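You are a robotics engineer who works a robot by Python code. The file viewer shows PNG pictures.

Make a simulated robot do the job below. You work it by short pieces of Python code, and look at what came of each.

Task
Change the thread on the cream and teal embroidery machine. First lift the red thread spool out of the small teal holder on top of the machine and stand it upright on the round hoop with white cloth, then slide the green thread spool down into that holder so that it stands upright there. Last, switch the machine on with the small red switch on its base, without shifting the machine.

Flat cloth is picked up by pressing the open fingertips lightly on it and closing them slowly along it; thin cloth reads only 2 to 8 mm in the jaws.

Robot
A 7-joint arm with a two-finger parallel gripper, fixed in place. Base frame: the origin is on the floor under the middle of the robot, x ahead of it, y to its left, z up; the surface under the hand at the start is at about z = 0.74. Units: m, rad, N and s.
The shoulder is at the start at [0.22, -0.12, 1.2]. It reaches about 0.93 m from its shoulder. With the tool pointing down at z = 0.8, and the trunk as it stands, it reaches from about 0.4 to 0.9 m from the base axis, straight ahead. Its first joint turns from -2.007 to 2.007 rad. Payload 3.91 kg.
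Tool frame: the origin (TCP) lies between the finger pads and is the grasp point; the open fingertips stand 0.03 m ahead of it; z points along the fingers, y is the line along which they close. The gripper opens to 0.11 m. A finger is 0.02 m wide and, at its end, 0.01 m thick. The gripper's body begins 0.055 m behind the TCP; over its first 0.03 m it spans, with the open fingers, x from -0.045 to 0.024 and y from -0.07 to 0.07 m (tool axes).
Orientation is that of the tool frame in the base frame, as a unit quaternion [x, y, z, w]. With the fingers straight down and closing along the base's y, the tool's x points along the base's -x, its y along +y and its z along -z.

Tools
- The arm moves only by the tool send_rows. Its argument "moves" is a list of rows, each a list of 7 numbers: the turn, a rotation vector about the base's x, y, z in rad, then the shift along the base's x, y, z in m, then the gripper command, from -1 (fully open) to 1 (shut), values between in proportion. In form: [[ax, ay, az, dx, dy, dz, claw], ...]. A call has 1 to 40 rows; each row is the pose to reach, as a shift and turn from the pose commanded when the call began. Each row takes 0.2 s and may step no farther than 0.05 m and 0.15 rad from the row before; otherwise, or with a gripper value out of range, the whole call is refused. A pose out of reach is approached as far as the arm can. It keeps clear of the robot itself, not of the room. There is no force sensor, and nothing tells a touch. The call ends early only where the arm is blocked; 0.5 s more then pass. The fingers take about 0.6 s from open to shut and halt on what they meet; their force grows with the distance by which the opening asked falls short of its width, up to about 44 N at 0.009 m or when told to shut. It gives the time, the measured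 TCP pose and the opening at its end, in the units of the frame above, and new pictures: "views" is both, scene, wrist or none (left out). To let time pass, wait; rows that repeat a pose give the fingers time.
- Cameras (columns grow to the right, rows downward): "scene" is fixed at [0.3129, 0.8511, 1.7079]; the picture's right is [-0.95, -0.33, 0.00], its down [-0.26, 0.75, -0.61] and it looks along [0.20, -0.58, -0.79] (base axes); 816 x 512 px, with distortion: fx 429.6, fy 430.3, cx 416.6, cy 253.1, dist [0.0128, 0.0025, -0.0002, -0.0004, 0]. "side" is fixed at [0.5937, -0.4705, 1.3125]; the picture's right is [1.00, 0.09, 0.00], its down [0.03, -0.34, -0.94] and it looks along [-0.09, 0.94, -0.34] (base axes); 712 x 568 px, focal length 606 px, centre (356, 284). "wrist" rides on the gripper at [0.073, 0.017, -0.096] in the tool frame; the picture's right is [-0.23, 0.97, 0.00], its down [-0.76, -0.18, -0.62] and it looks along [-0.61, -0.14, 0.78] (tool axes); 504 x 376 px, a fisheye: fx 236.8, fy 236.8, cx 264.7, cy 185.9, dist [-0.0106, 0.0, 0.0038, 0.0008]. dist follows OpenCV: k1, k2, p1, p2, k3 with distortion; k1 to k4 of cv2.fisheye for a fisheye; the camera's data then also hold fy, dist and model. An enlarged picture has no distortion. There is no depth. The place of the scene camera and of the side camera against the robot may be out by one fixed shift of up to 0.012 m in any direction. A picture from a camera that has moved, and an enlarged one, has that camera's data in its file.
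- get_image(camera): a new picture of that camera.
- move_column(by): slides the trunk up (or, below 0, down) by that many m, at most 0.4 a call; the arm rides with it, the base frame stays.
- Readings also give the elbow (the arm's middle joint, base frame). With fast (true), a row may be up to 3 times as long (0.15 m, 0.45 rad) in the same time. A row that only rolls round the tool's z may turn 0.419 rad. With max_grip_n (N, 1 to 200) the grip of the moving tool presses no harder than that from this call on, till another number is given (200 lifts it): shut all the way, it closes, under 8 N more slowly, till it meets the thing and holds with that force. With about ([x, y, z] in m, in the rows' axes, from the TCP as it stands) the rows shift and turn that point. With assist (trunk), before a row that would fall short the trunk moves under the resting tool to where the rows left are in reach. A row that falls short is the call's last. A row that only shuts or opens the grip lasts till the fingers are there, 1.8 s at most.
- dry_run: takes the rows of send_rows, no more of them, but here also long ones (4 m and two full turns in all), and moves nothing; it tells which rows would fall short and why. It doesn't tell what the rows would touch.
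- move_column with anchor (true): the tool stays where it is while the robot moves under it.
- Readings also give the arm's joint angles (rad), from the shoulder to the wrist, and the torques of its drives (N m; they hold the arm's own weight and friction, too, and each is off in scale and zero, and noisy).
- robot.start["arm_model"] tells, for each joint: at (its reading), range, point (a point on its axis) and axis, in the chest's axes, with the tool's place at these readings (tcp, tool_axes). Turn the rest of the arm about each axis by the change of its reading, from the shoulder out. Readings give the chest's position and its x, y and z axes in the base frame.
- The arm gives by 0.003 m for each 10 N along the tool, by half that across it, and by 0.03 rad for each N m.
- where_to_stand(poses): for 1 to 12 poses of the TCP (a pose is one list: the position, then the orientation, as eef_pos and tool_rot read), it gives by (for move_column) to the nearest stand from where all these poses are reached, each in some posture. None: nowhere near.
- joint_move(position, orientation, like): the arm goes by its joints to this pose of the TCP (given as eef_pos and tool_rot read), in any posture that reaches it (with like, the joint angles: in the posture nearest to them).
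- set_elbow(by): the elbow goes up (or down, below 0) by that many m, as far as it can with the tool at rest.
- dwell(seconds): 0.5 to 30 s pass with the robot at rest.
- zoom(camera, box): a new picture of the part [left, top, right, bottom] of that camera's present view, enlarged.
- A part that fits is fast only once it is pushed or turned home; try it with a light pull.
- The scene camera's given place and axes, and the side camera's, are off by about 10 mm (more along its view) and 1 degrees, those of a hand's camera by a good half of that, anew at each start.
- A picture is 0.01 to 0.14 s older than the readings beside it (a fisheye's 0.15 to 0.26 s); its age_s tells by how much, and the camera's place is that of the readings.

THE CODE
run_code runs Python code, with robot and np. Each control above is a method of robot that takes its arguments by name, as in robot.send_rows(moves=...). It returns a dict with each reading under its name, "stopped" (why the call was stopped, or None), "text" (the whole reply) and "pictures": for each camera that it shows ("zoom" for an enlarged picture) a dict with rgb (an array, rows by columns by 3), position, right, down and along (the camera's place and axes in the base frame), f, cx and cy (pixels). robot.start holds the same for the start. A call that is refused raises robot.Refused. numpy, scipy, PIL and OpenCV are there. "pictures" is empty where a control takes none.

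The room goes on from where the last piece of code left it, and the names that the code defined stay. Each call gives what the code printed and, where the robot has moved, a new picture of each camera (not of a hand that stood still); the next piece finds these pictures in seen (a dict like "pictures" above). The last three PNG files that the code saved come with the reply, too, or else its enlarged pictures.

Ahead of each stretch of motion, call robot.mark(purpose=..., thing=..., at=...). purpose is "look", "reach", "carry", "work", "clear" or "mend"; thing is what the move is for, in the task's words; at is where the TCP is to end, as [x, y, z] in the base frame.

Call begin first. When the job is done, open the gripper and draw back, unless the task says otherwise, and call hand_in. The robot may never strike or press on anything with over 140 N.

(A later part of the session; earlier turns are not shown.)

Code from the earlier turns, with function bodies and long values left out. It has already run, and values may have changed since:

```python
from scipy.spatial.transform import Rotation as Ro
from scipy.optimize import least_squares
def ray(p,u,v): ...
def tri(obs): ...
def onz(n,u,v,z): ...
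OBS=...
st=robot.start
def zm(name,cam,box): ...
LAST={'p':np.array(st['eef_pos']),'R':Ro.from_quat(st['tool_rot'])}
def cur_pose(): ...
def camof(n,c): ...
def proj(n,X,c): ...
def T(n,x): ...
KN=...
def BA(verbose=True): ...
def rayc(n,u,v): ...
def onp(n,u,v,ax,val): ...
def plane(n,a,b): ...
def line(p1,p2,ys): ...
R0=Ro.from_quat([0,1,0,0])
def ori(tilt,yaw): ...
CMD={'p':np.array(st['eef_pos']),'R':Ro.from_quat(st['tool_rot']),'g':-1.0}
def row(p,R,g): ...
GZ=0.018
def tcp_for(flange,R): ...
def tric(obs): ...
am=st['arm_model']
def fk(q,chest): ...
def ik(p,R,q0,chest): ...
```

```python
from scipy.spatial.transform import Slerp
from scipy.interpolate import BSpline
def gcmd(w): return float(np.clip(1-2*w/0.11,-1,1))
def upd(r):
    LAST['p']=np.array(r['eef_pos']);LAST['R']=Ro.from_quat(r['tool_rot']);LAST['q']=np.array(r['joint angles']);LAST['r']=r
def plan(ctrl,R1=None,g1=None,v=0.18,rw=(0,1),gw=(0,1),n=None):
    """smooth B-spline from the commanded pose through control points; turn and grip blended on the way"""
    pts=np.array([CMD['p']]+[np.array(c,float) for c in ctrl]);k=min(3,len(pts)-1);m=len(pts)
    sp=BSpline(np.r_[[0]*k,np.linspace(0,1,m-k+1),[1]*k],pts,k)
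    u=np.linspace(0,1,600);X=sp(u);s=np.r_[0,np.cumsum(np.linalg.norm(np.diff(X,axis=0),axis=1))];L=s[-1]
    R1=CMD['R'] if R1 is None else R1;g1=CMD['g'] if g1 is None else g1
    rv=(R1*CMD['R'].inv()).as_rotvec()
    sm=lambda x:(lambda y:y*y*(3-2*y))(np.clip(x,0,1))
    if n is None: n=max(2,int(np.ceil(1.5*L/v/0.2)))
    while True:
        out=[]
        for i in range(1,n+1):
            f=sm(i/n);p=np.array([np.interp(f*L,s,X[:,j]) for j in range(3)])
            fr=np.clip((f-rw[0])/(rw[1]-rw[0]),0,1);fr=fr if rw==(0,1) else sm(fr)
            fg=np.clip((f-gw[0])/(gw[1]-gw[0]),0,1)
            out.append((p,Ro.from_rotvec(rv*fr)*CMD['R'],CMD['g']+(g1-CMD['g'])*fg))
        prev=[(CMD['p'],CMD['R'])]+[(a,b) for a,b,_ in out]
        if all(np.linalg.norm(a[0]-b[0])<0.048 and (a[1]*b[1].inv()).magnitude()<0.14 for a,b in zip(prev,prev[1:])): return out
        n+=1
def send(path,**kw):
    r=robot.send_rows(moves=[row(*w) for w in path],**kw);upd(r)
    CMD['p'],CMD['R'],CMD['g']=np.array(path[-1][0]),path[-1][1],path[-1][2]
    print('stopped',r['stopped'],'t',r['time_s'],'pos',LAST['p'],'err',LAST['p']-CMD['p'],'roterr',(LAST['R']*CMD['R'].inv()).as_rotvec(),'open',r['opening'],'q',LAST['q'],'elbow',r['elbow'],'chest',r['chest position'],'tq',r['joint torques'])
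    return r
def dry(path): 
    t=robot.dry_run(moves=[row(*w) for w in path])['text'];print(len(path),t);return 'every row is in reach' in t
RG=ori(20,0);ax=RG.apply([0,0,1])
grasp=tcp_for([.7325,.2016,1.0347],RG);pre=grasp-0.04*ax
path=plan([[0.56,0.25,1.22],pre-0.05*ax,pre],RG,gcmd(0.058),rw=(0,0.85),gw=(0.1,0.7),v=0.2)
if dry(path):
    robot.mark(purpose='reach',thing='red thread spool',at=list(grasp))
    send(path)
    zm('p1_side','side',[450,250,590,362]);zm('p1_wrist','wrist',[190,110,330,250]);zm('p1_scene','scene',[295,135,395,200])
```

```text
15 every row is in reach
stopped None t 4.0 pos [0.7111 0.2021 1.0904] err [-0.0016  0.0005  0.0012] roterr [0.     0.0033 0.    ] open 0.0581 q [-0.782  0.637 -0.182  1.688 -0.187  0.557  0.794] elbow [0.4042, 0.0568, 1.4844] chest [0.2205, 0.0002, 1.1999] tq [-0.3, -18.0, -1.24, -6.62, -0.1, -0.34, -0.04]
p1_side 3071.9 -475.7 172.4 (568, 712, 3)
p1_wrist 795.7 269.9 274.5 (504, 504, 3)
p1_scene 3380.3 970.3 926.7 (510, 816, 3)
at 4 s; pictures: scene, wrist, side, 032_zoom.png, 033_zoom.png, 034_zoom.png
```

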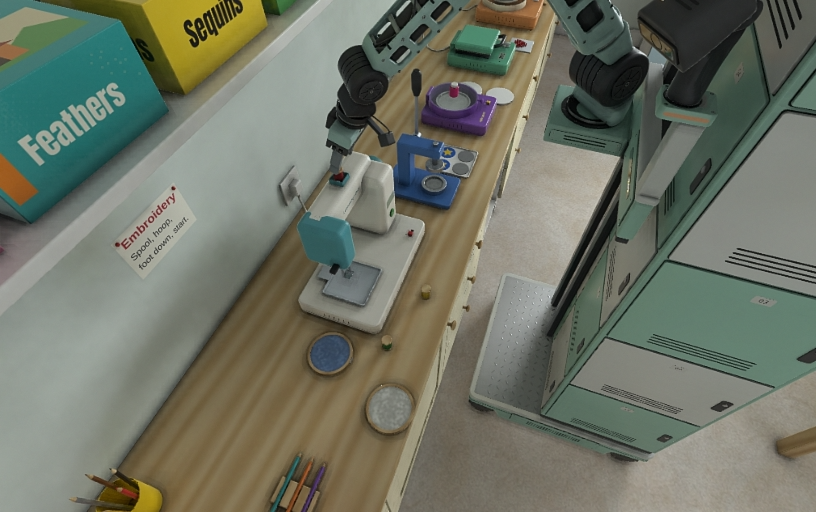

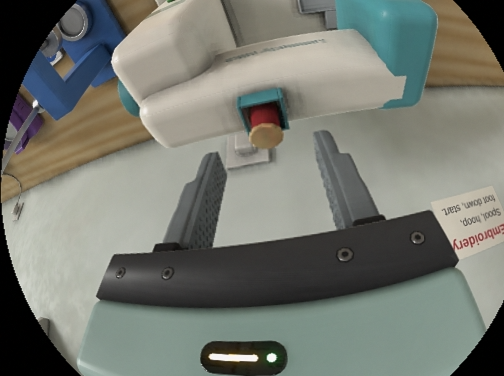

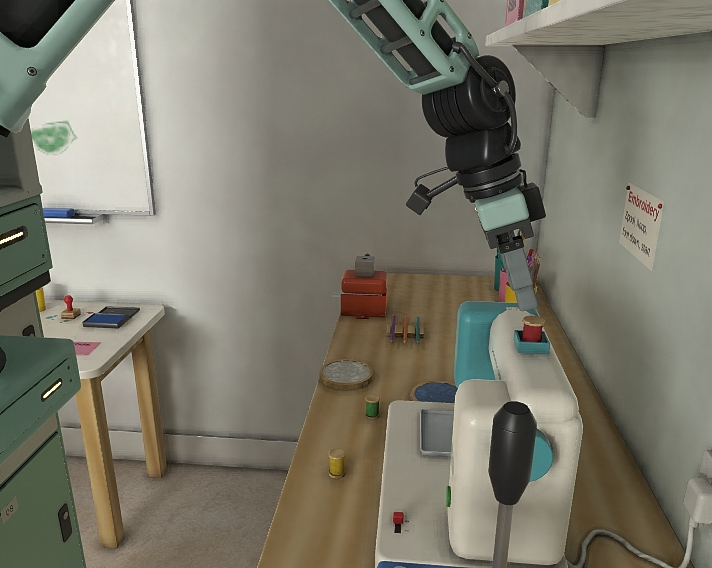

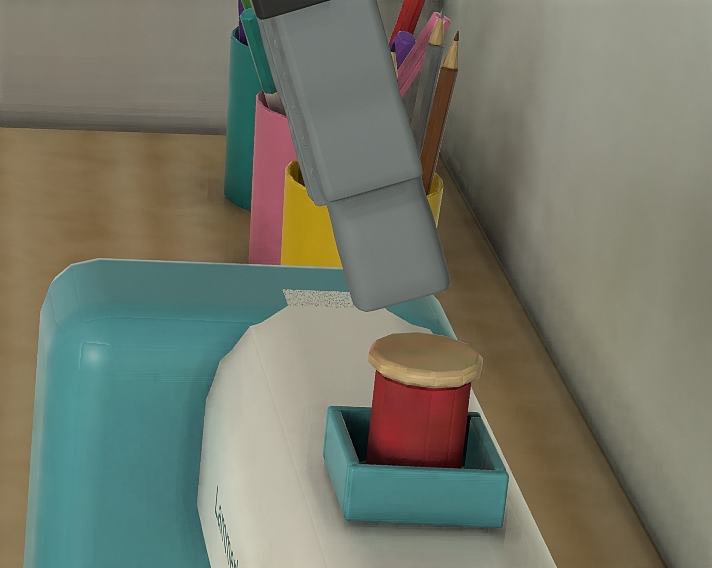

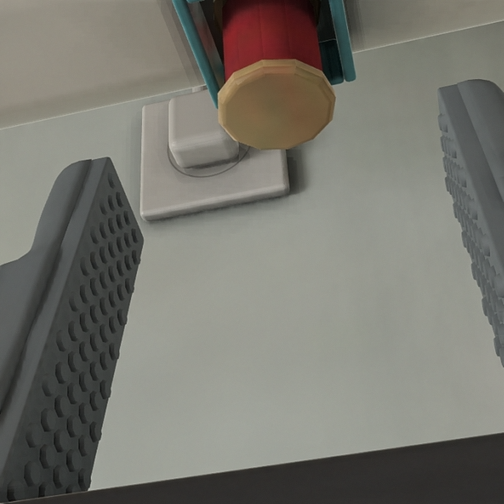

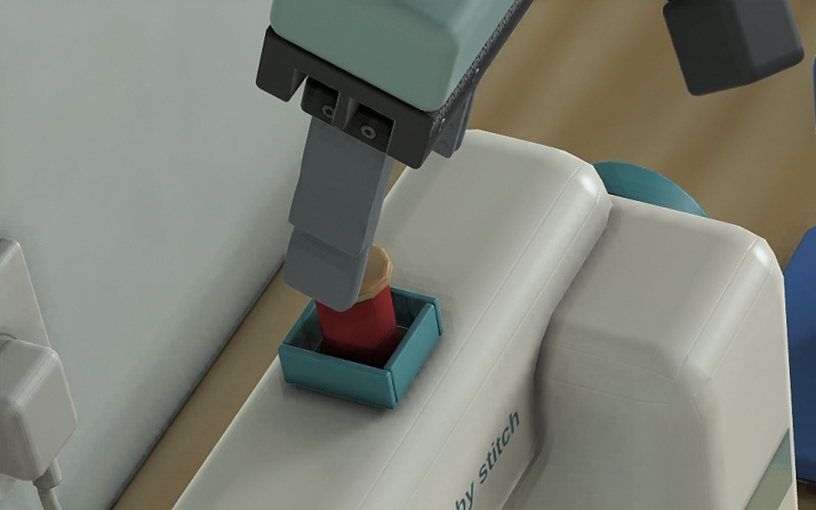

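```python
zm('p1_w2','wrist',[228,80,300,152])
```

```text
p1_w2 1477.9 256.7 717.1 (504, 504, 3)
at 4 s; pictures: 036_zoom.png
```

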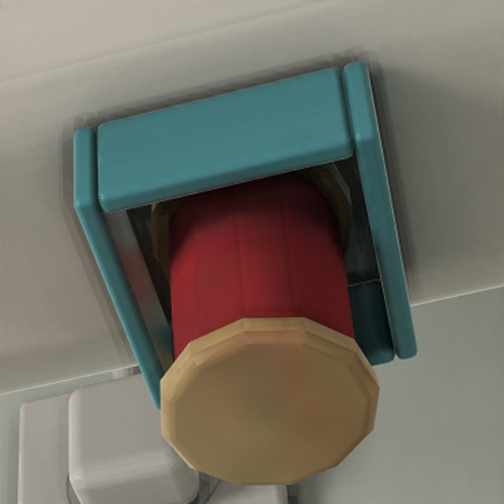

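```python
OBS['red']+=[('p1_w2',270,410)]
OBS['h_ll']+=[('p1_w2',76,205)]
OBS['h_lh']=[('red_side',247,285),('red_scene',392,280),('p1_w2',376,137)]
OBS['h_hh']+=[('p1_w2',416,357)]
KN+=[('p1_wrist',(0.01,-0.029,0.03),109,157,0.0008),('p1_wrist',(-0.01,-0.029,0.03),144,241,0.0008),('p1_wrist',(0.01,0.029,0.03),439,87,0.0008),
('p1_side',(0.01,-0.036,0.03),356,312,0.001),('p1_side',(-0.01,-0.036,0.03),452,288,0.001),
('p1_scene',(-0.01,0.037,0.03),282,284,0.0015),('p1_scene',(0.01,0.037,0.03),352,315,0.0015)]
C,P=BA()
```

```text
cost 13.39643836037905 120
[[-0.0017 -0.0001 -0.0019  0.0025 -0.0045 -0.008 ]
 [ 0.0029 -0.0159 -0.0074 -0.0164 -0.0083 -0.0092]
 [ 0.0006 -0.0003  0.0028 -0.0078 -0.0094 -0.0022]]
known [-0.3 -0.5  0.3  0.4 -0.7 -0.5 -0.7 -0.   0.1 -0.2 -0.2 -0.1  0.5 -0.2
 -0.5 -0.2  0.5 -0.6  0.  -0.2  0.2  0.5  0.7 -0.5  1.   0.5  0.1 -0.1
  0.5  0.2 -0.5 -0.   0.2 -0.9 -0.7 -0.3]
red [0.734  0.2001 1.0363] [0.0007 0.0006 0.0008] [-0.3  0.4  0.9  1.   0.2  0.5 -0.   1.3]
green [0.5315 0.4427 0.779 ] [0.0013 0.0016 0.002 ] [ 0.1  0.3  0.3 -0.4  0.6  0. ]
hoop [0.4692 0.579  0.7544] [0.0016 0.0021 0.0026] [-0.2 -0.1  0.3  0.4 -0.1  0.5]
sw [0.5856 0.135  0.7983] [0.0009 0.0014 0.0015] [-0.1  0.   0.2  0.3 -0.1  0.5]
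I [0.597  0.1205 0.7879] [0.0009 0.0014 0.0015] [ 0.3 -0.1  0.   0.  -0.1 -0.2]
O [0.597  0.1365 0.7879] [0.0009 0.0014 0.0015] [ 0.4 -0.1  0.   0.  -0.2 -0.3]
h_ll [0.7168 0.1833 1.0147] [0.0007 0.0007 0.0008] [ 0.4 -0.2  0.1 -0.  -0.5 -0.5  0.4  0.1]
h_lh [0.7165 0.2172 1.0144] [0.0007 0.0007 0.0009] [-0.5 -0.1 -1.2 -0.5 -0.5 -0.8]
h_hh [0.7518 0.2174 1.0142] [0.0008 0.0006 0.0008] [-0.3  0.2 -0.1  0.4 -0.2  0.7 -0.  -0. ]
clasp [0.5105 0.5424 0.7542] [0.0016 0.0019 0.0024] [ 0.4  0.1 -0.5 -0.6  0.1 -0.8]
at 4 s; pictures: none, as the robot has not moved
```

```python
grasp=tcp_for([.7345,.2001,1.0340],RG)
path=plan([grasp],None,gcmd(0.042),v=0.07,gw=(0.2,1))
robot.mark(purpose='reach',thing='red thread spool',at=list(grasp))
send(path)
if np.linalg.norm(LAST['p']-grasp)<0.003:
    send([(grasp,RG,1.0)],max_grip_n=15)
zm('p2_side','side',[470,280,580,368]);zm('p2_wrist','wrist',[200,100,320,220]);zm('p2_scene','scene',[300,145,380,200])
```

```text
stopped None t 5.5 pos [0.7273 0.2004 1.0512] err [-0.001   0.0003  0.0003] roterr [0.     0.0013 0.    ] open 0.0418 q [-0.761  0.724 -0.182  1.66  -0.183  0.489  0.792] elbow [0.4275, 0.0701, 1.4608] chest [0.2206, 0.0002, 1.1999] tq [0.07, -19.55, -1.53, -6.17, -0.05, -0.41, -0.01]
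stopped None t 7.4 pos [0.7274 0.2001 1.0515] err [-0.0009  0.      0.0006] roterr [0.002  0.0053 0.0003] open 0.025 q [-0.756  0.724 -0.176  1.656 -0.18   0.496  0.787] elbow [0.4305, 0.0676, 1.46] chest [0.2206, 0.0002, 1.1999] tq [-0.3, -18.51, -1.35, -6.81, -0.04, -0.4, 0.01]
p2_side 3909.7 -734.8 25.8 (568, 712, 3)
p2_wrist 925.8 272.5 363.9 (504, 504, 3)
p2_scene 3996.6 1119.3 1002.7 (510, 816, 3)
at 7 s; pictures: scene, wrist, side, 039_zoom.png, 040_zoom.png, 041_zoom.png
```

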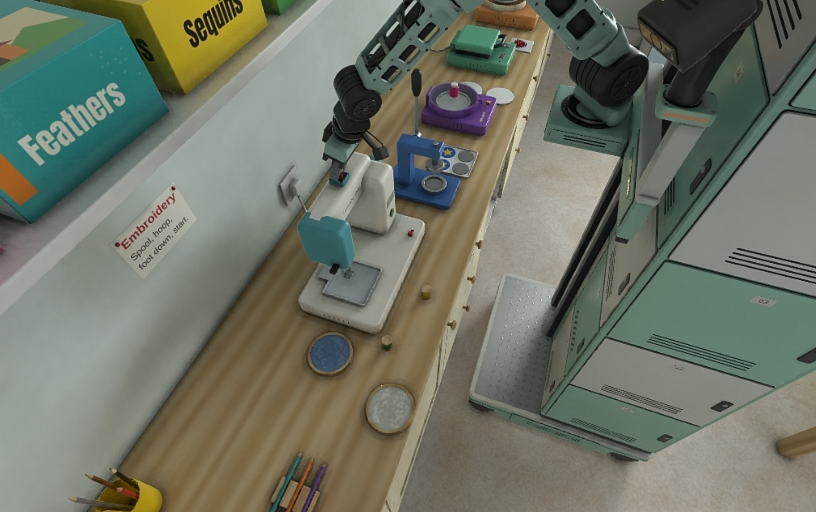

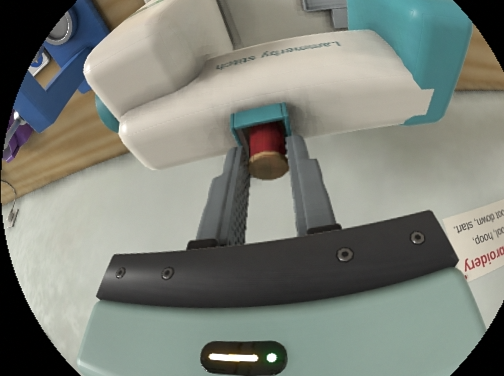

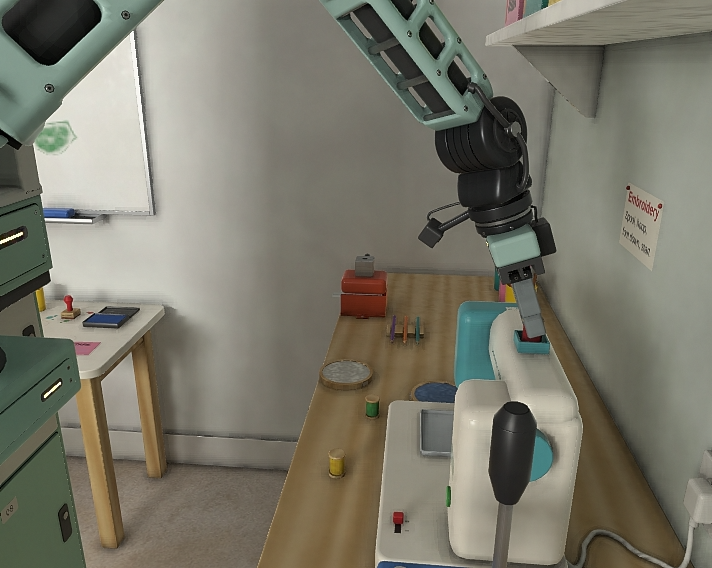

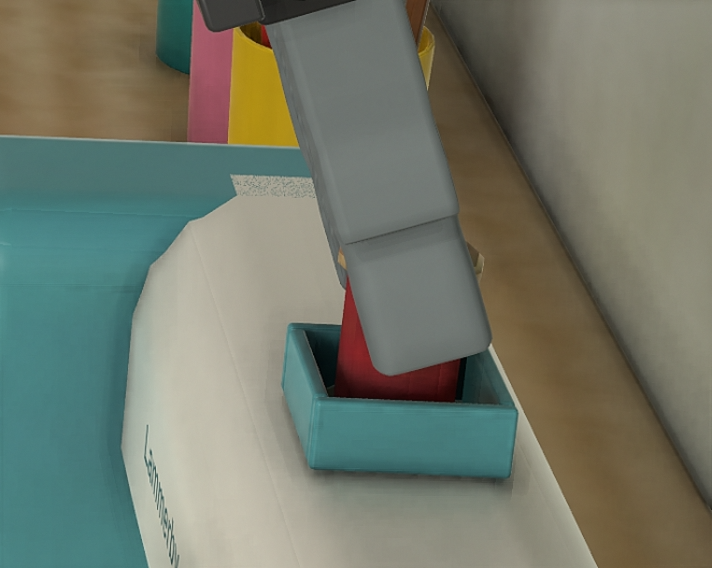

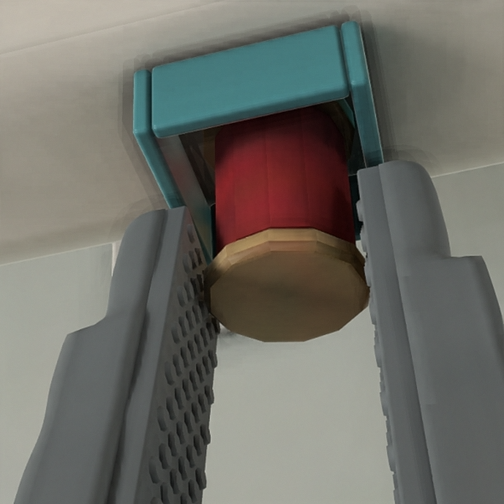

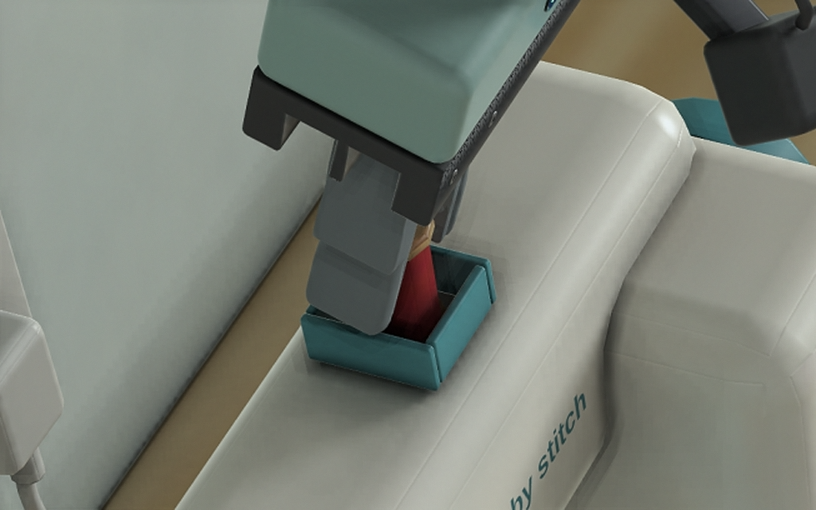

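```python
print('flange now',onp('p2_side',338,260,1,.2001),onp('p2_side',484,262,1,.2001), onp('p2_wrist',289,295,2,1.0363))
RED_POSE=cur_pose()
red_top_tool=LAST['R'].inv().apply(np.array([.734,.2002,1.0363])-LAST['p']);print(red_top_tool)
RH=ori(20,60)
SH=0.036
hoop_set=np.array([.470,.578,.7528+SH])-RH.apply(red_top_tool)
above=hoop_set+[0,0,0.02]
p0=CMD['p'].copy()
keep=dict(CMD)
a=plan([p0+[0,0,0.022]],n=5)
a=[(p0+[0,0,h],RG,1.0) for h in (0.002,0.007,0.014,0.022)]
CMD['p']=a[-1][0]
b=plan([p0+[0,0,0.040],p0+[-0.10,0.01,0.045],[0.52,0.34,1.06],above+[0,-0.02,0.12],above],RH,v=0.22,rw=(0.12,0.92))
CMD.update(keep)
path=a+b
for w in path: print(w[0])
dry(path)
```

```text
flange now [0.7213 0.2001 1.0347] [0.7471 0.2001 1.0355] [0.7324 0.2025 1.0363]
[-0.0011  0.0001  0.0165]
[0.7283 0.2001 1.0529]
[0.7283 0.2001 1.0579]
[0.7283 0.2001 1.0649]
[0.7283 0.2001 1.0729]
[0.7275 0.2002 1.0768]
[0.7189 0.2014 1.0841]
[0.7017 0.2047 1.0888]
[0.6785 0.211  1.0907]
[0.6512 0.2213 1.0901]
[0.6219 0.2375 1.0869]
[0.5938 0.2609 1.0808]
[0.5688 0.2904 1.071 ]
[0.5475 0.324  1.0579]
[0.5297 0.3599 1.0423]
[0.5147 0.3967 1.0247]
[0.502  0.4329 1.005 ]
[0.4913 0.4667 0.9828]
[0.4827 0.4969 0.9582]
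[0.4762 0.5222 0.9318]
[0.4716 0.5417 0.9048]
[0.4689 0.5555 0.8792]
[0.4674 0.5642 0.8567]
[0.4669 0.5691 0.8392]
[0.4667 0.5715 0.8279]
[0.4667 0.5722 0.824 ]
25 every row is in reach
at 7 s; pictures: scene, wrist, side
```

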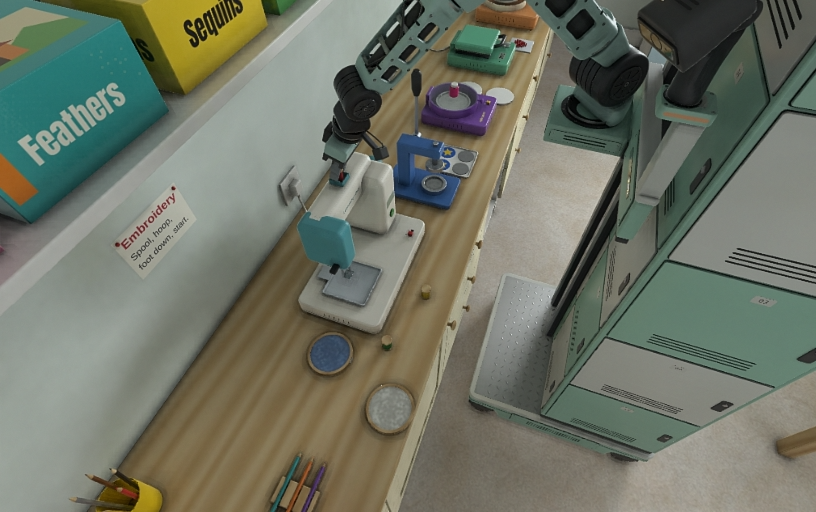

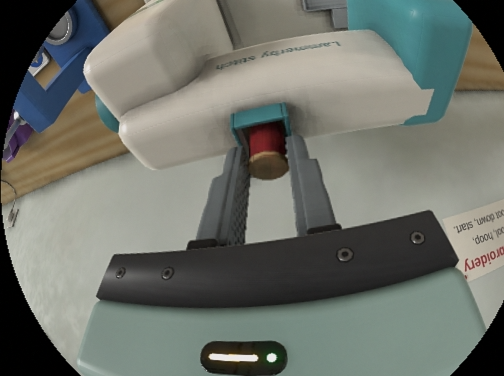

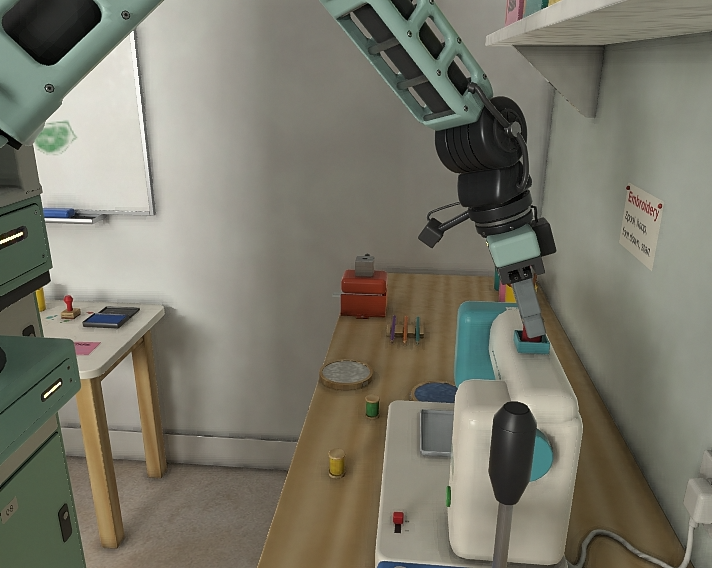

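```python
robot.mark(purpose='carry',thing='red thread spool',at=list(hoop_set))
send(path)
zm('p3_side','side',[295,315,405,425]);zm('p3_wrist','wrist',[180,20,400,220]);zm('p3_scene','scene',[345,345,475,445])
```

```text
stopped None t 13.4 pos [0.4656 0.5723 0.8253] err [-0.0011  0.0001  0.0013] roterr [-0.0036 -0.0007 -0.0023] open 0.025 q [-1.189  1.45   0.159  0.831 -0.401  0.55   0.447] elbow [0.356, 0.2429, 1.2085] chest [0.2203, 0.0008, 1.1999] tq [0.37, -25.13, 1.15, -6.9, -0.1, -0.58, -0.11]
p3_side 3127.8 387.0 -160.1 (568, 712, 3)
p3_wrist 396.1 182.0 416.6 (504, 504, 3)
p3_scene 2202.4 441.6 -470.0 (510, 816, 3)
at 13 s; pictures: scene, wrist, side, 046_zoom.png, 047_zoom.png, 048_zoom.png
```

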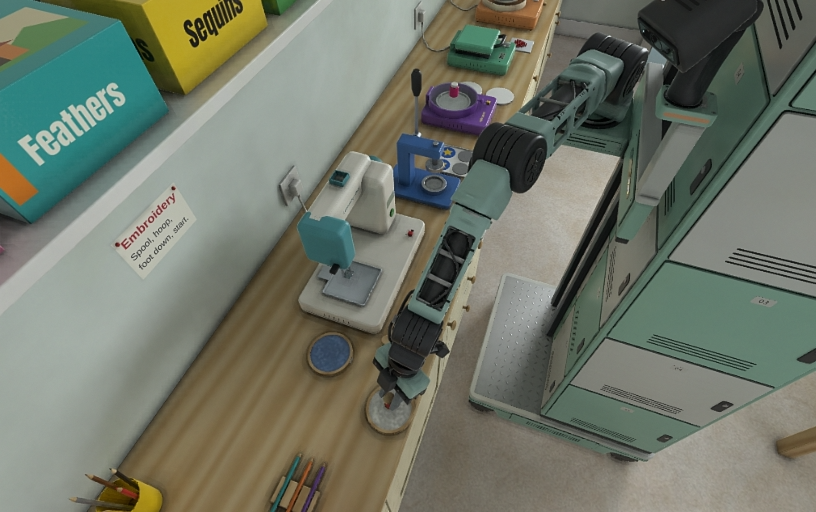

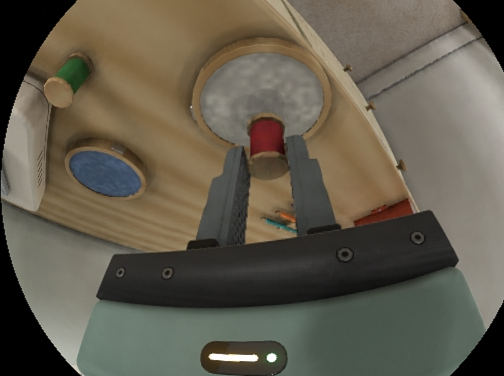

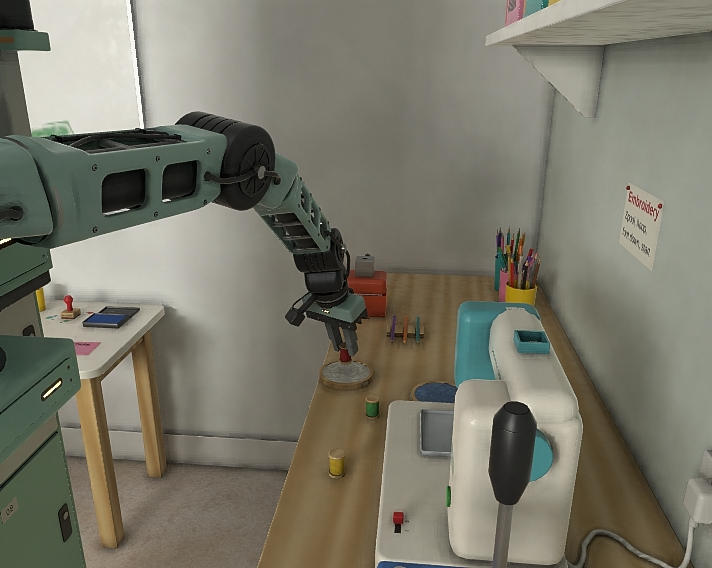

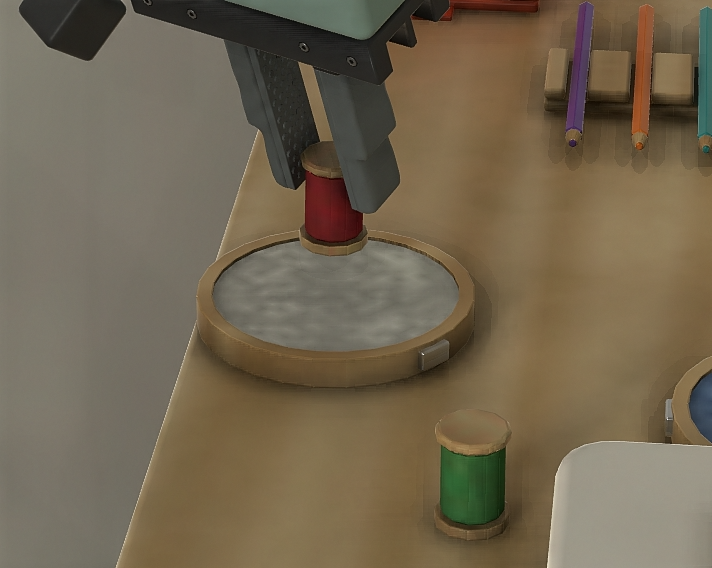

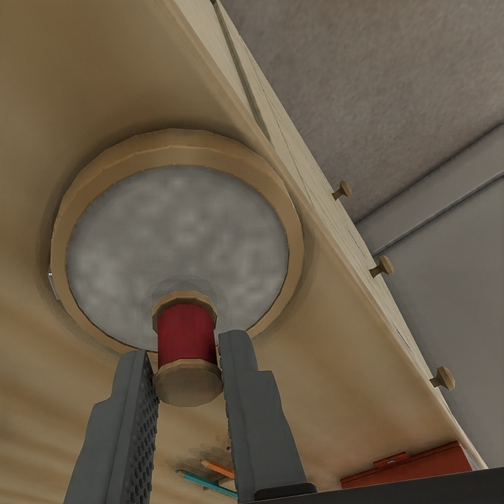

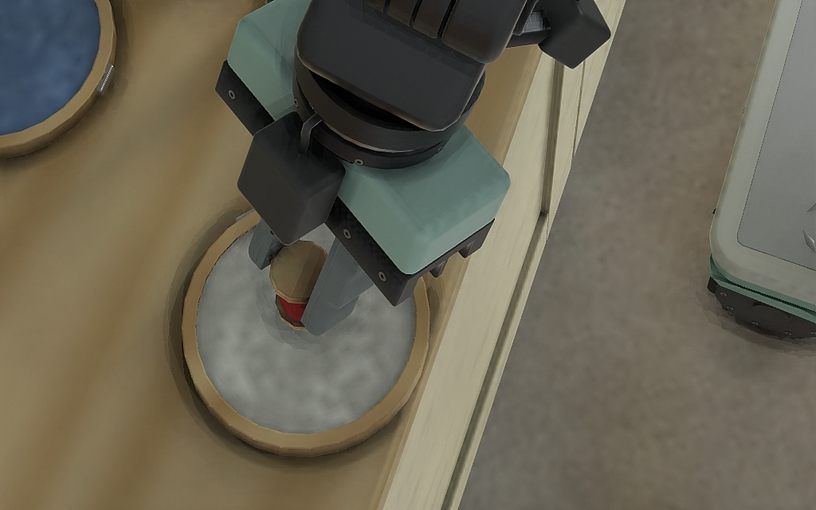

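```python
zm('p3_wg','wrist',[35,42,105,112]);zm('p3_hs','side',[490,305,575,373]);zm('p3_hc','scene',[305,158,375,202])
```

```text
p3_wg 287.0 615.3 615.3 (504, 504, 3)
p3_hs 5059.6 -1118.3 -175.4 (568, 712, 3)
p3_hc 4986.7 1295.5 1101.3 (510, 816, 3)
at 13 s; pictures: 050_zoom.png, 051_zoom.png, 052_zoom.png
```

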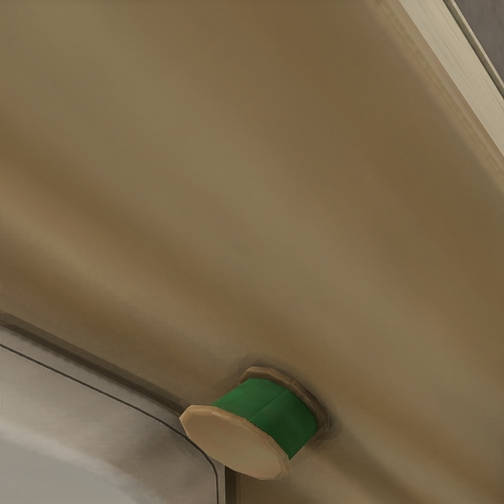

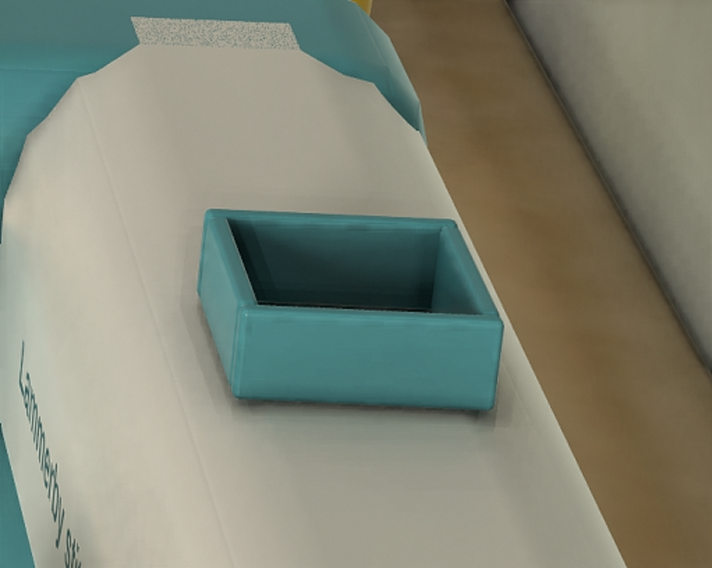

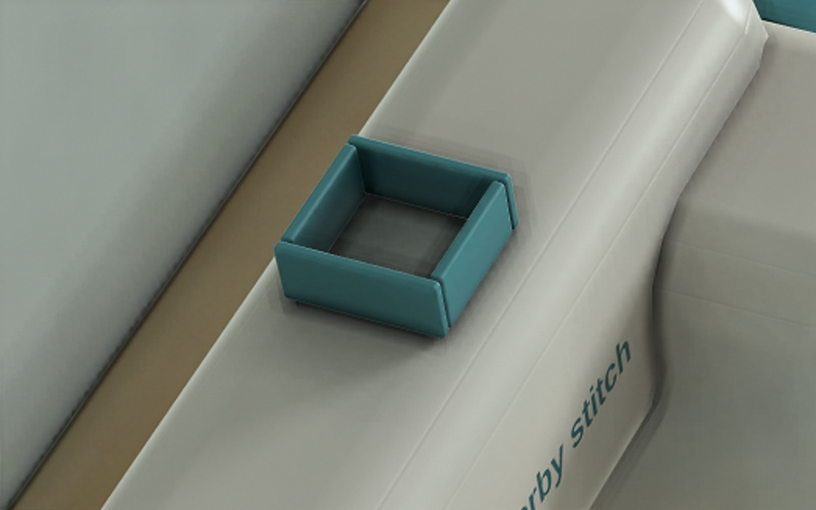

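```python
OBS['green']+=[('p3_wg',233,446)]
KN+=[('p3_side',tuple(red_top_tool),333,154,0.0012),('p3_scene',tuple(red_top_tool),299,268,0.0012)]
C,P=BA()
def fitcircle(X):
    X=np.array(X)[:,:2];A=np.c_[2*X,np.ones(len(X))];s=np.linalg.lstsq(A,(X**2).sum(1),rcond=None)[0];return s[:2],np.sqrt(s[2]+s[0]**2+s[1]**2)
inner={'p3_wrist':[(66,260),(80,210),(120,178),(175,166),(235,180),(275,215),(289,260),(275,305),(85,315)],
'p3_side':[(213,295),(240,263),(400,250),(459,298),(420,335),(335,352),(250,335)],
'p3_scene':[(196,320),(210,385),(260,425),(310,434),(370,415),(410,360),(416,320),(215,265)]}
for z in (0.750,0.7544,0.758):
    print(z,[fitcircle([onp(n,u,v,2,z) for u,v in pts]) for n,pts in inner.items()])
print('held spool bottom front',onp('p3_side',333,255,1,.578-.0125),'top',T('p3_side',red_top_tool))
print('green',[onp('p3_side',u,v,1,P['green'][1]-.0125) for u,v in [(472,443),(472,538)]])
```

```text
cost 20.21678368235264 126
[[-0.0034 -0.0016  0.0016 -0.0014 -0.0028 -0.0059]
 [ 0.0025 -0.0119 -0.0014 -0.0191 -0.0067 -0.0082]
 [ 0.0012 -0.0005  0.0011 -0.005  -0.0077 -0.0009]]
known [ 0.6 -0.5  1.1  0.2 -1.7 -0.3 -1.6 -0.1  0.  -0.3 -0.2 -0.2  0.7  0.
 -0.4  0.   0.2 -0.7 -0.3 -0.3 -0.7  0.8  1.2 -0.4  1.5  0.3 -0.3  0.1
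  0.5 -0.2 -0.6 -0.5  0.6 -1.3 -0.4 -0.7  0.4 -0.1  1.1 -0.8]
red [0.7343 0.2003 1.0355] [0.0007 0.0006 0.0007] [-0.2  0.5  1.   0.9  0.3  0.9  0.1  1. ]
green [0.5311 0.4455 0.7746] [0.0007 0.0005 0.0008] [ 0.2  0.8 -0.1  0.7  1.3 -0.4 -0.7  0.1]
hoop [0.4684 0.5825 0.7501] [0.0007 0.0008 0.0013] [-0.5 -0.3  0.2  0.7 -0.4  0.7]
sw [0.5847 0.1354 0.7959] [0.0008 0.0008 0.001 ] [-0.2  0.   0.   0.1 -0.   0.3]
I [0.5961 0.1208 0.7853] [0.0008 0.0008 0.0011] [ 0.2 -0.1 -0.2 -0.2 -0.1 -0.4]
O [0.5962 0.1368 0.7853] [0.0008 0.0008 0.001 ] [ 0.3 -0.1 -0.2 -0.2 -0.1 -0.5]
h_ll [0.7169 0.1834 1.0137] [0.0007 0.0006 0.0008] [ 0.4 -0.   0.3 -0.1 -0.5 -0.2  0.8 -0. ]
h_lh [0.7167 0.2175 1.0134] [0.0007 0.0006 0.0008] [-0.4 -0.1 -1.1 -0.4 -0.4 -0.7]
h_hh [0.7522 0.2177 1.0132] [0.0007 0.0006 0.0007] [-0.3  0.2  0.1  0.4 -0.1  1.  -0.1 -0.3]
clasp [0.51   0.5455 0.75  ] [0.0008 0.0007 0.0012] [ 0.3 -0.  -0.6 -0.4 -0.1 -0.8]
0.75 [(array([0.471, 0.582]), np.float64(0.046989484282169994)), (array([0.469 , 0.5808]), np.float64(0.045258767402490796)), (array([0.4688, 0.5816]), np.float64(0.04715862519699739))]
0.7544 [(array([0.4688, 0.5791]), np.float64(0.04550249543676356)), (array([0.4699, 0.5725]), np.float64(0.04490572738628841)), (array([0.4681, 0.5828]), np.float64(0.04694168485268886))]
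0.758 [(array([0.4669, 0.5768]), np.float64(0.0442858681996232)), (array([0.4707, 0.5658]), np.float64(0.04461687646393478)), (array([0.4675, 0.5837]), np.float64(0.04676418820735272))]
held spool bottom front [0.4698 0.5655 0.7745] top [0.4689 0.5781 0.8101]
green [array([0.5314, 0.433 , 0.7765]), array([0.5319, 0.433 , 0.7403])]
at 13 s; pictures: none, as the robot has not moved
```

```python
hoop_set=np.array([0.4667,0.5745,0.7990])
robot.mark(purpose='carry',thing='red thread spool',at=list(hoop_set))
send(plan([hoop_set],n=5))
zm('p4_side','side',[305,335,390,403]);zm('p4_wrist','wrist',[215,85,320,190])
```

```text
stopped None t 14.7 pos [0.4658 0.5747 0.8013] err [-0.0009  0.0002  0.0023] roterr [-0.0036 -0.0007 -0.0023] open 0.025 q [-1.194  1.525  0.164  0.74  -0.398  0.564  0.433] elbow [0.3536, 0.2372, 1.18] chest [0.2202, 0.0007, 1.2] tq [-0.93, -22.72, 1.33, -5.49, 0.01, -0.62, 0.0]
p4_side 5059.6 427.0 -426.0 (568, 712, 3)
p4_wrist 1044.5 237.7 485.1 (504, 504, 3)
at 15 s; pictures: scene, wrist, side, 054_zoom.png, 055_zoom.png
```

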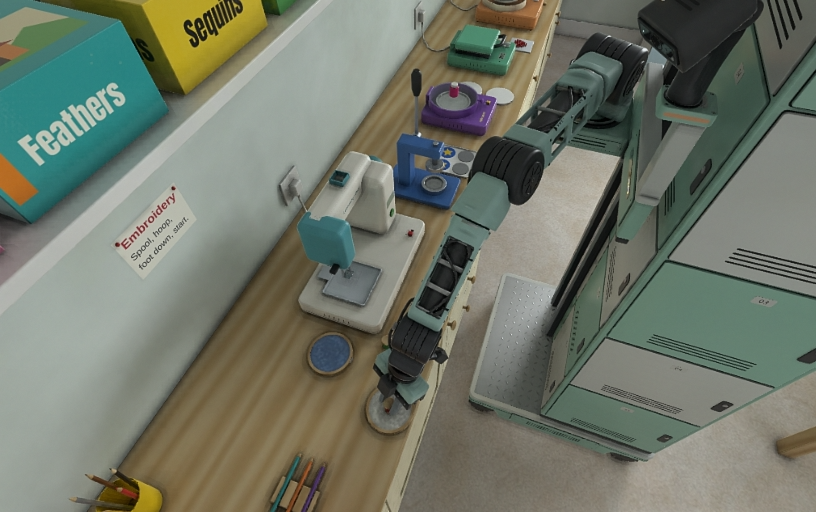

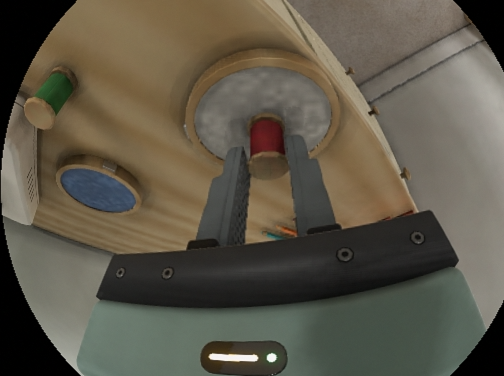

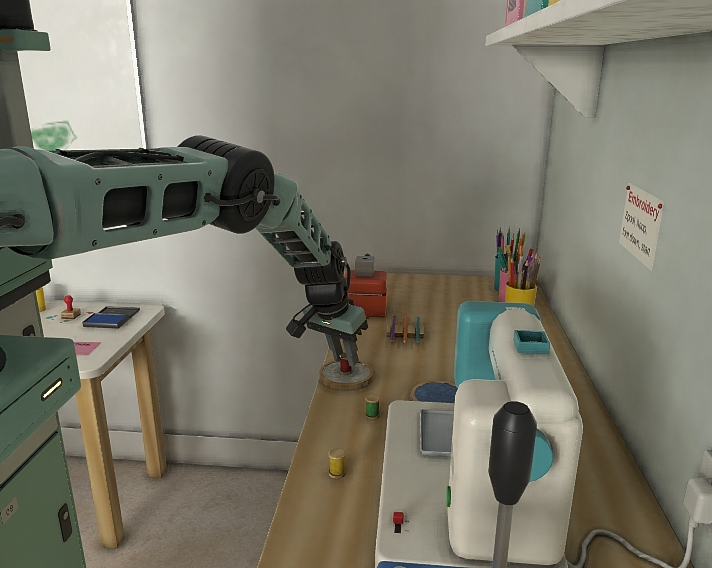

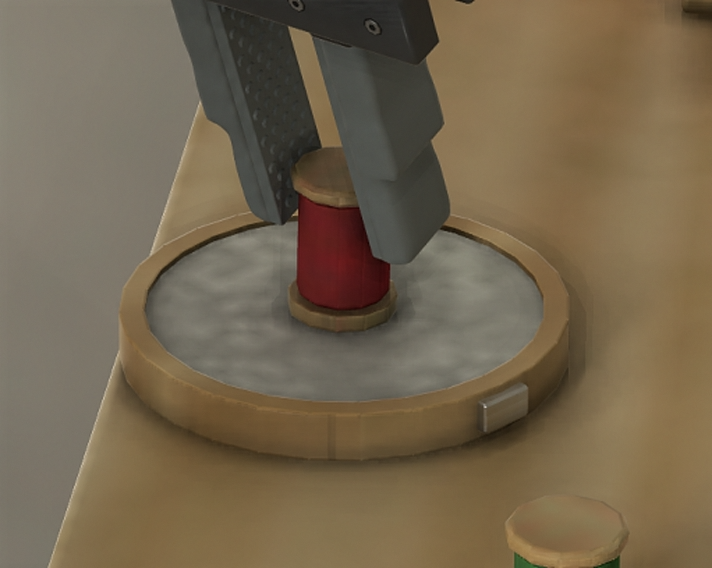

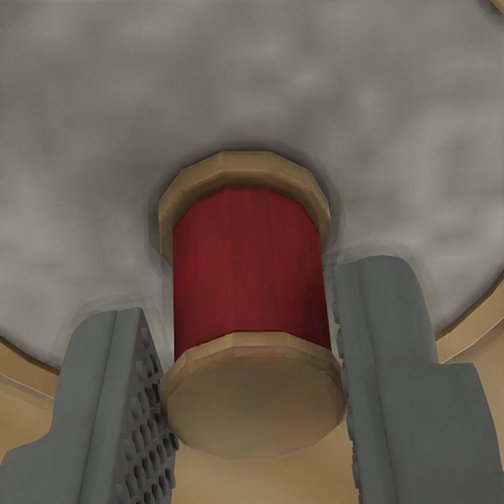

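```python
zm('p4_wg','wrist',[20,62,85,132]) if False else None
ggrasp=tcp_for([.5318,.4452,.7726],RG);print(ggrasp)
p0=CMD['p'].copy();gw=gcmd(0.052)
robot.mark(purpose='clear',thing='red thread spool',at=list(p0+[0,0,0.04]))
send([(p0,RH,gw)])
if LAST['r']['opening']>0.045:
    path=plan([p0+[0,0,0.035],p0+[0,-0.015,0.075],ggrasp-0.09*ax+[0,0.02,0],ggrasp-0.045*ax,ggrasp],RG,v=0.15,rw=(0.15,0.8))
    for w in path: print(w[0],round(np.degrees((w[1]*RG.inv()).magnitude())))
    if dry(path):
        robot.mark(purpose='reach',thing='green thread spool',at=list(ggrasp))
        send(path)
        zm('p5_side','side',[310,345,420,433]);zm('p5_wrist','wrist',[200,100,330,230])
```

```text
[0.5256 0.4452 0.7895]
stopped None t 15.5 pos [0.4651 0.5729 0.8003] err [-0.0016 -0.0016  0.0013] roterr [-0.0036 -0.0007 -0.0023] open 0.052 q [-1.194  1.524  0.161  0.747 -0.398  0.559  0.435] elbow [0.3538, 0.2422, 1.1817] chest [0.2203, 0.0008, 1.1999] tq [0.54, -24.33, 1.36, -7.35, 0.0, -0.34, -0.05]
[0.4667 0.5745 0.8   ] 60
[0.4667 0.5745 0.8031] 60
[0.4667 0.5743 0.8079] 60
[0.4667 0.5739 0.8144] 60
[0.4668 0.573  0.8224] 60
[0.4669 0.5713 0.8315] 60
[0.4673 0.5681 0.8415] 60
[0.4682 0.5625 0.8515] 58
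[0.4699 0.5539 0.8601] 54
[0.4726 0.5428 0.8662] 49
[0.4759 0.5303 0.8698] 42
[0.4797 0.5172 0.8714] 34
[0.4839 0.5039 0.8711] 27
[0.4883 0.4908 0.8689] 19
[0.493  0.4785 0.8648] 12
[0.4976 0.4677 0.8583] 6
[0.5023 0.4592 0.8497] 2
[0.5067 0.4534 0.8398] 0
[0.5107 0.4497 0.8297] 0
[0.5144 0.4475 0.8202] 0
[0.5176 0.4463 0.8115] 0
[0.5204 0.4456 0.804 ] 0
[0.5226 0.4453 0.7979] 0
[0.5242 0.4452 0.7934] 0
[0.5253 0.4452 0.7905] 0
[0.5256 0.4452 0.7895] 0
26 every row is in reach
stopped None t 21.1 pos [0.5243 0.4458 0.7909] err [-0.0013  0.0006  0.0014] roterr [ 0.0027  0.0053 -0.0036] open 0.052 q [-1.328  1.4   -0.284  1.133 -0.101  0.522  1.381] elbow [0.3236, 0.2499, 1.2308] chest [0.2203, 0.0007, 1.1999] tq [-0.08, -22.61, -2.58, -5.97, -0.1, -0.09, -0.03]
p5_side 3909.7 297.9 -393.7 (568, 712, 3)
p5_wrist 851.4 250.7 336.1 (504, 504, 3)
at 21 s; pictures: scene, wrist, side, 060_zoom.png, 061_zoom.png
```

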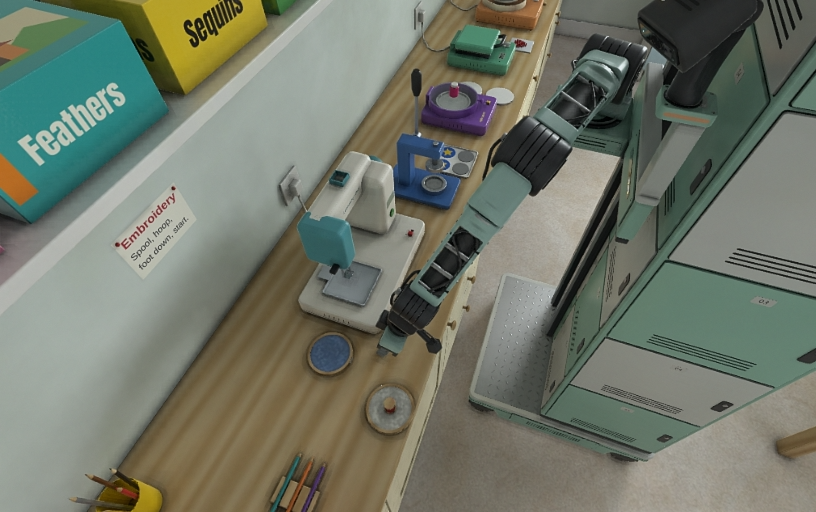

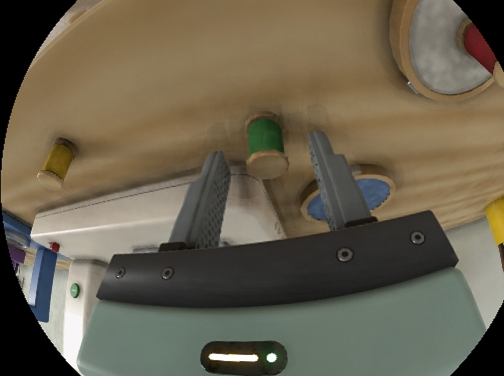

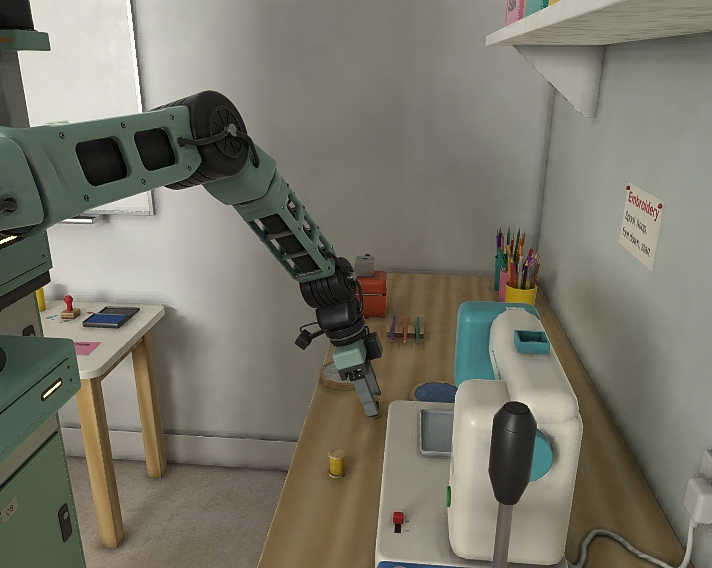

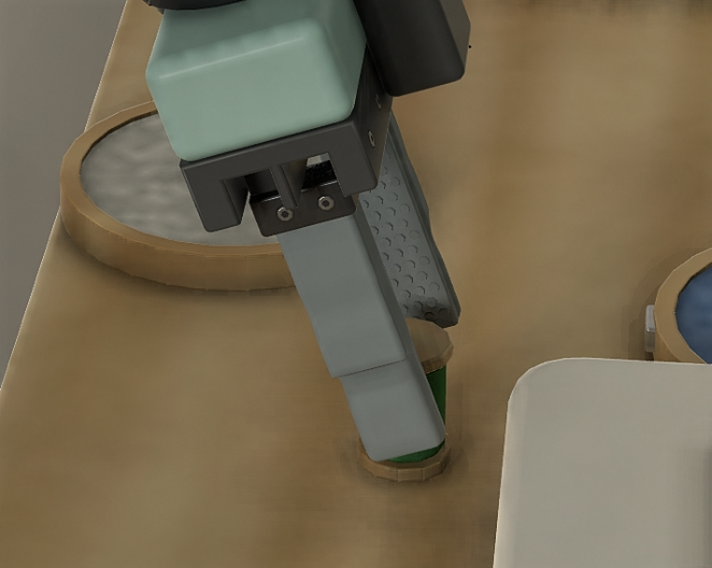

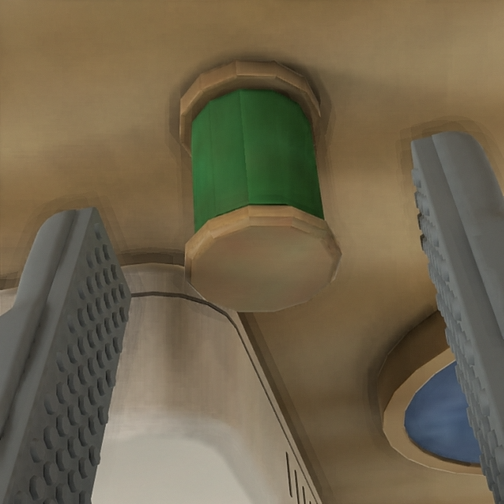

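```python
robot.mark(purpose='reach',thing='green thread spool',at=list(ggrasp))
send([(ggrasp,RG,1.0)],max_grip_n=15)
zm('p6_wrist','wrist',[215,85,320,190]);zm('p6_side','side',[330,370,415,438])
```

```text
stopped None t 23.7 pos [0.524  0.4457 0.7911] err [-0.0016  0.0005  0.0016] roterr [-0.0016  0.0013 -0.0023] open 0.0247 q [-1.332  1.4   -0.288  1.136 -0.101  0.518  1.384] elbow [0.319, 0.2496, 1.2303] chest [0.2202, 0.0007, 1.2] tq [-0.26, -21.8, -2.18, -5.15, 0.01, -0.24, 0.0]
p6_wrist 1044.5 237.7 485.1 (504, 504, 3)
p6_side 5059.6 218.2 -718.4 (568, 712, 3)
at 24 s; pictures: scene, wrist, side, 064_zoom.png, 065_zoom.png
```

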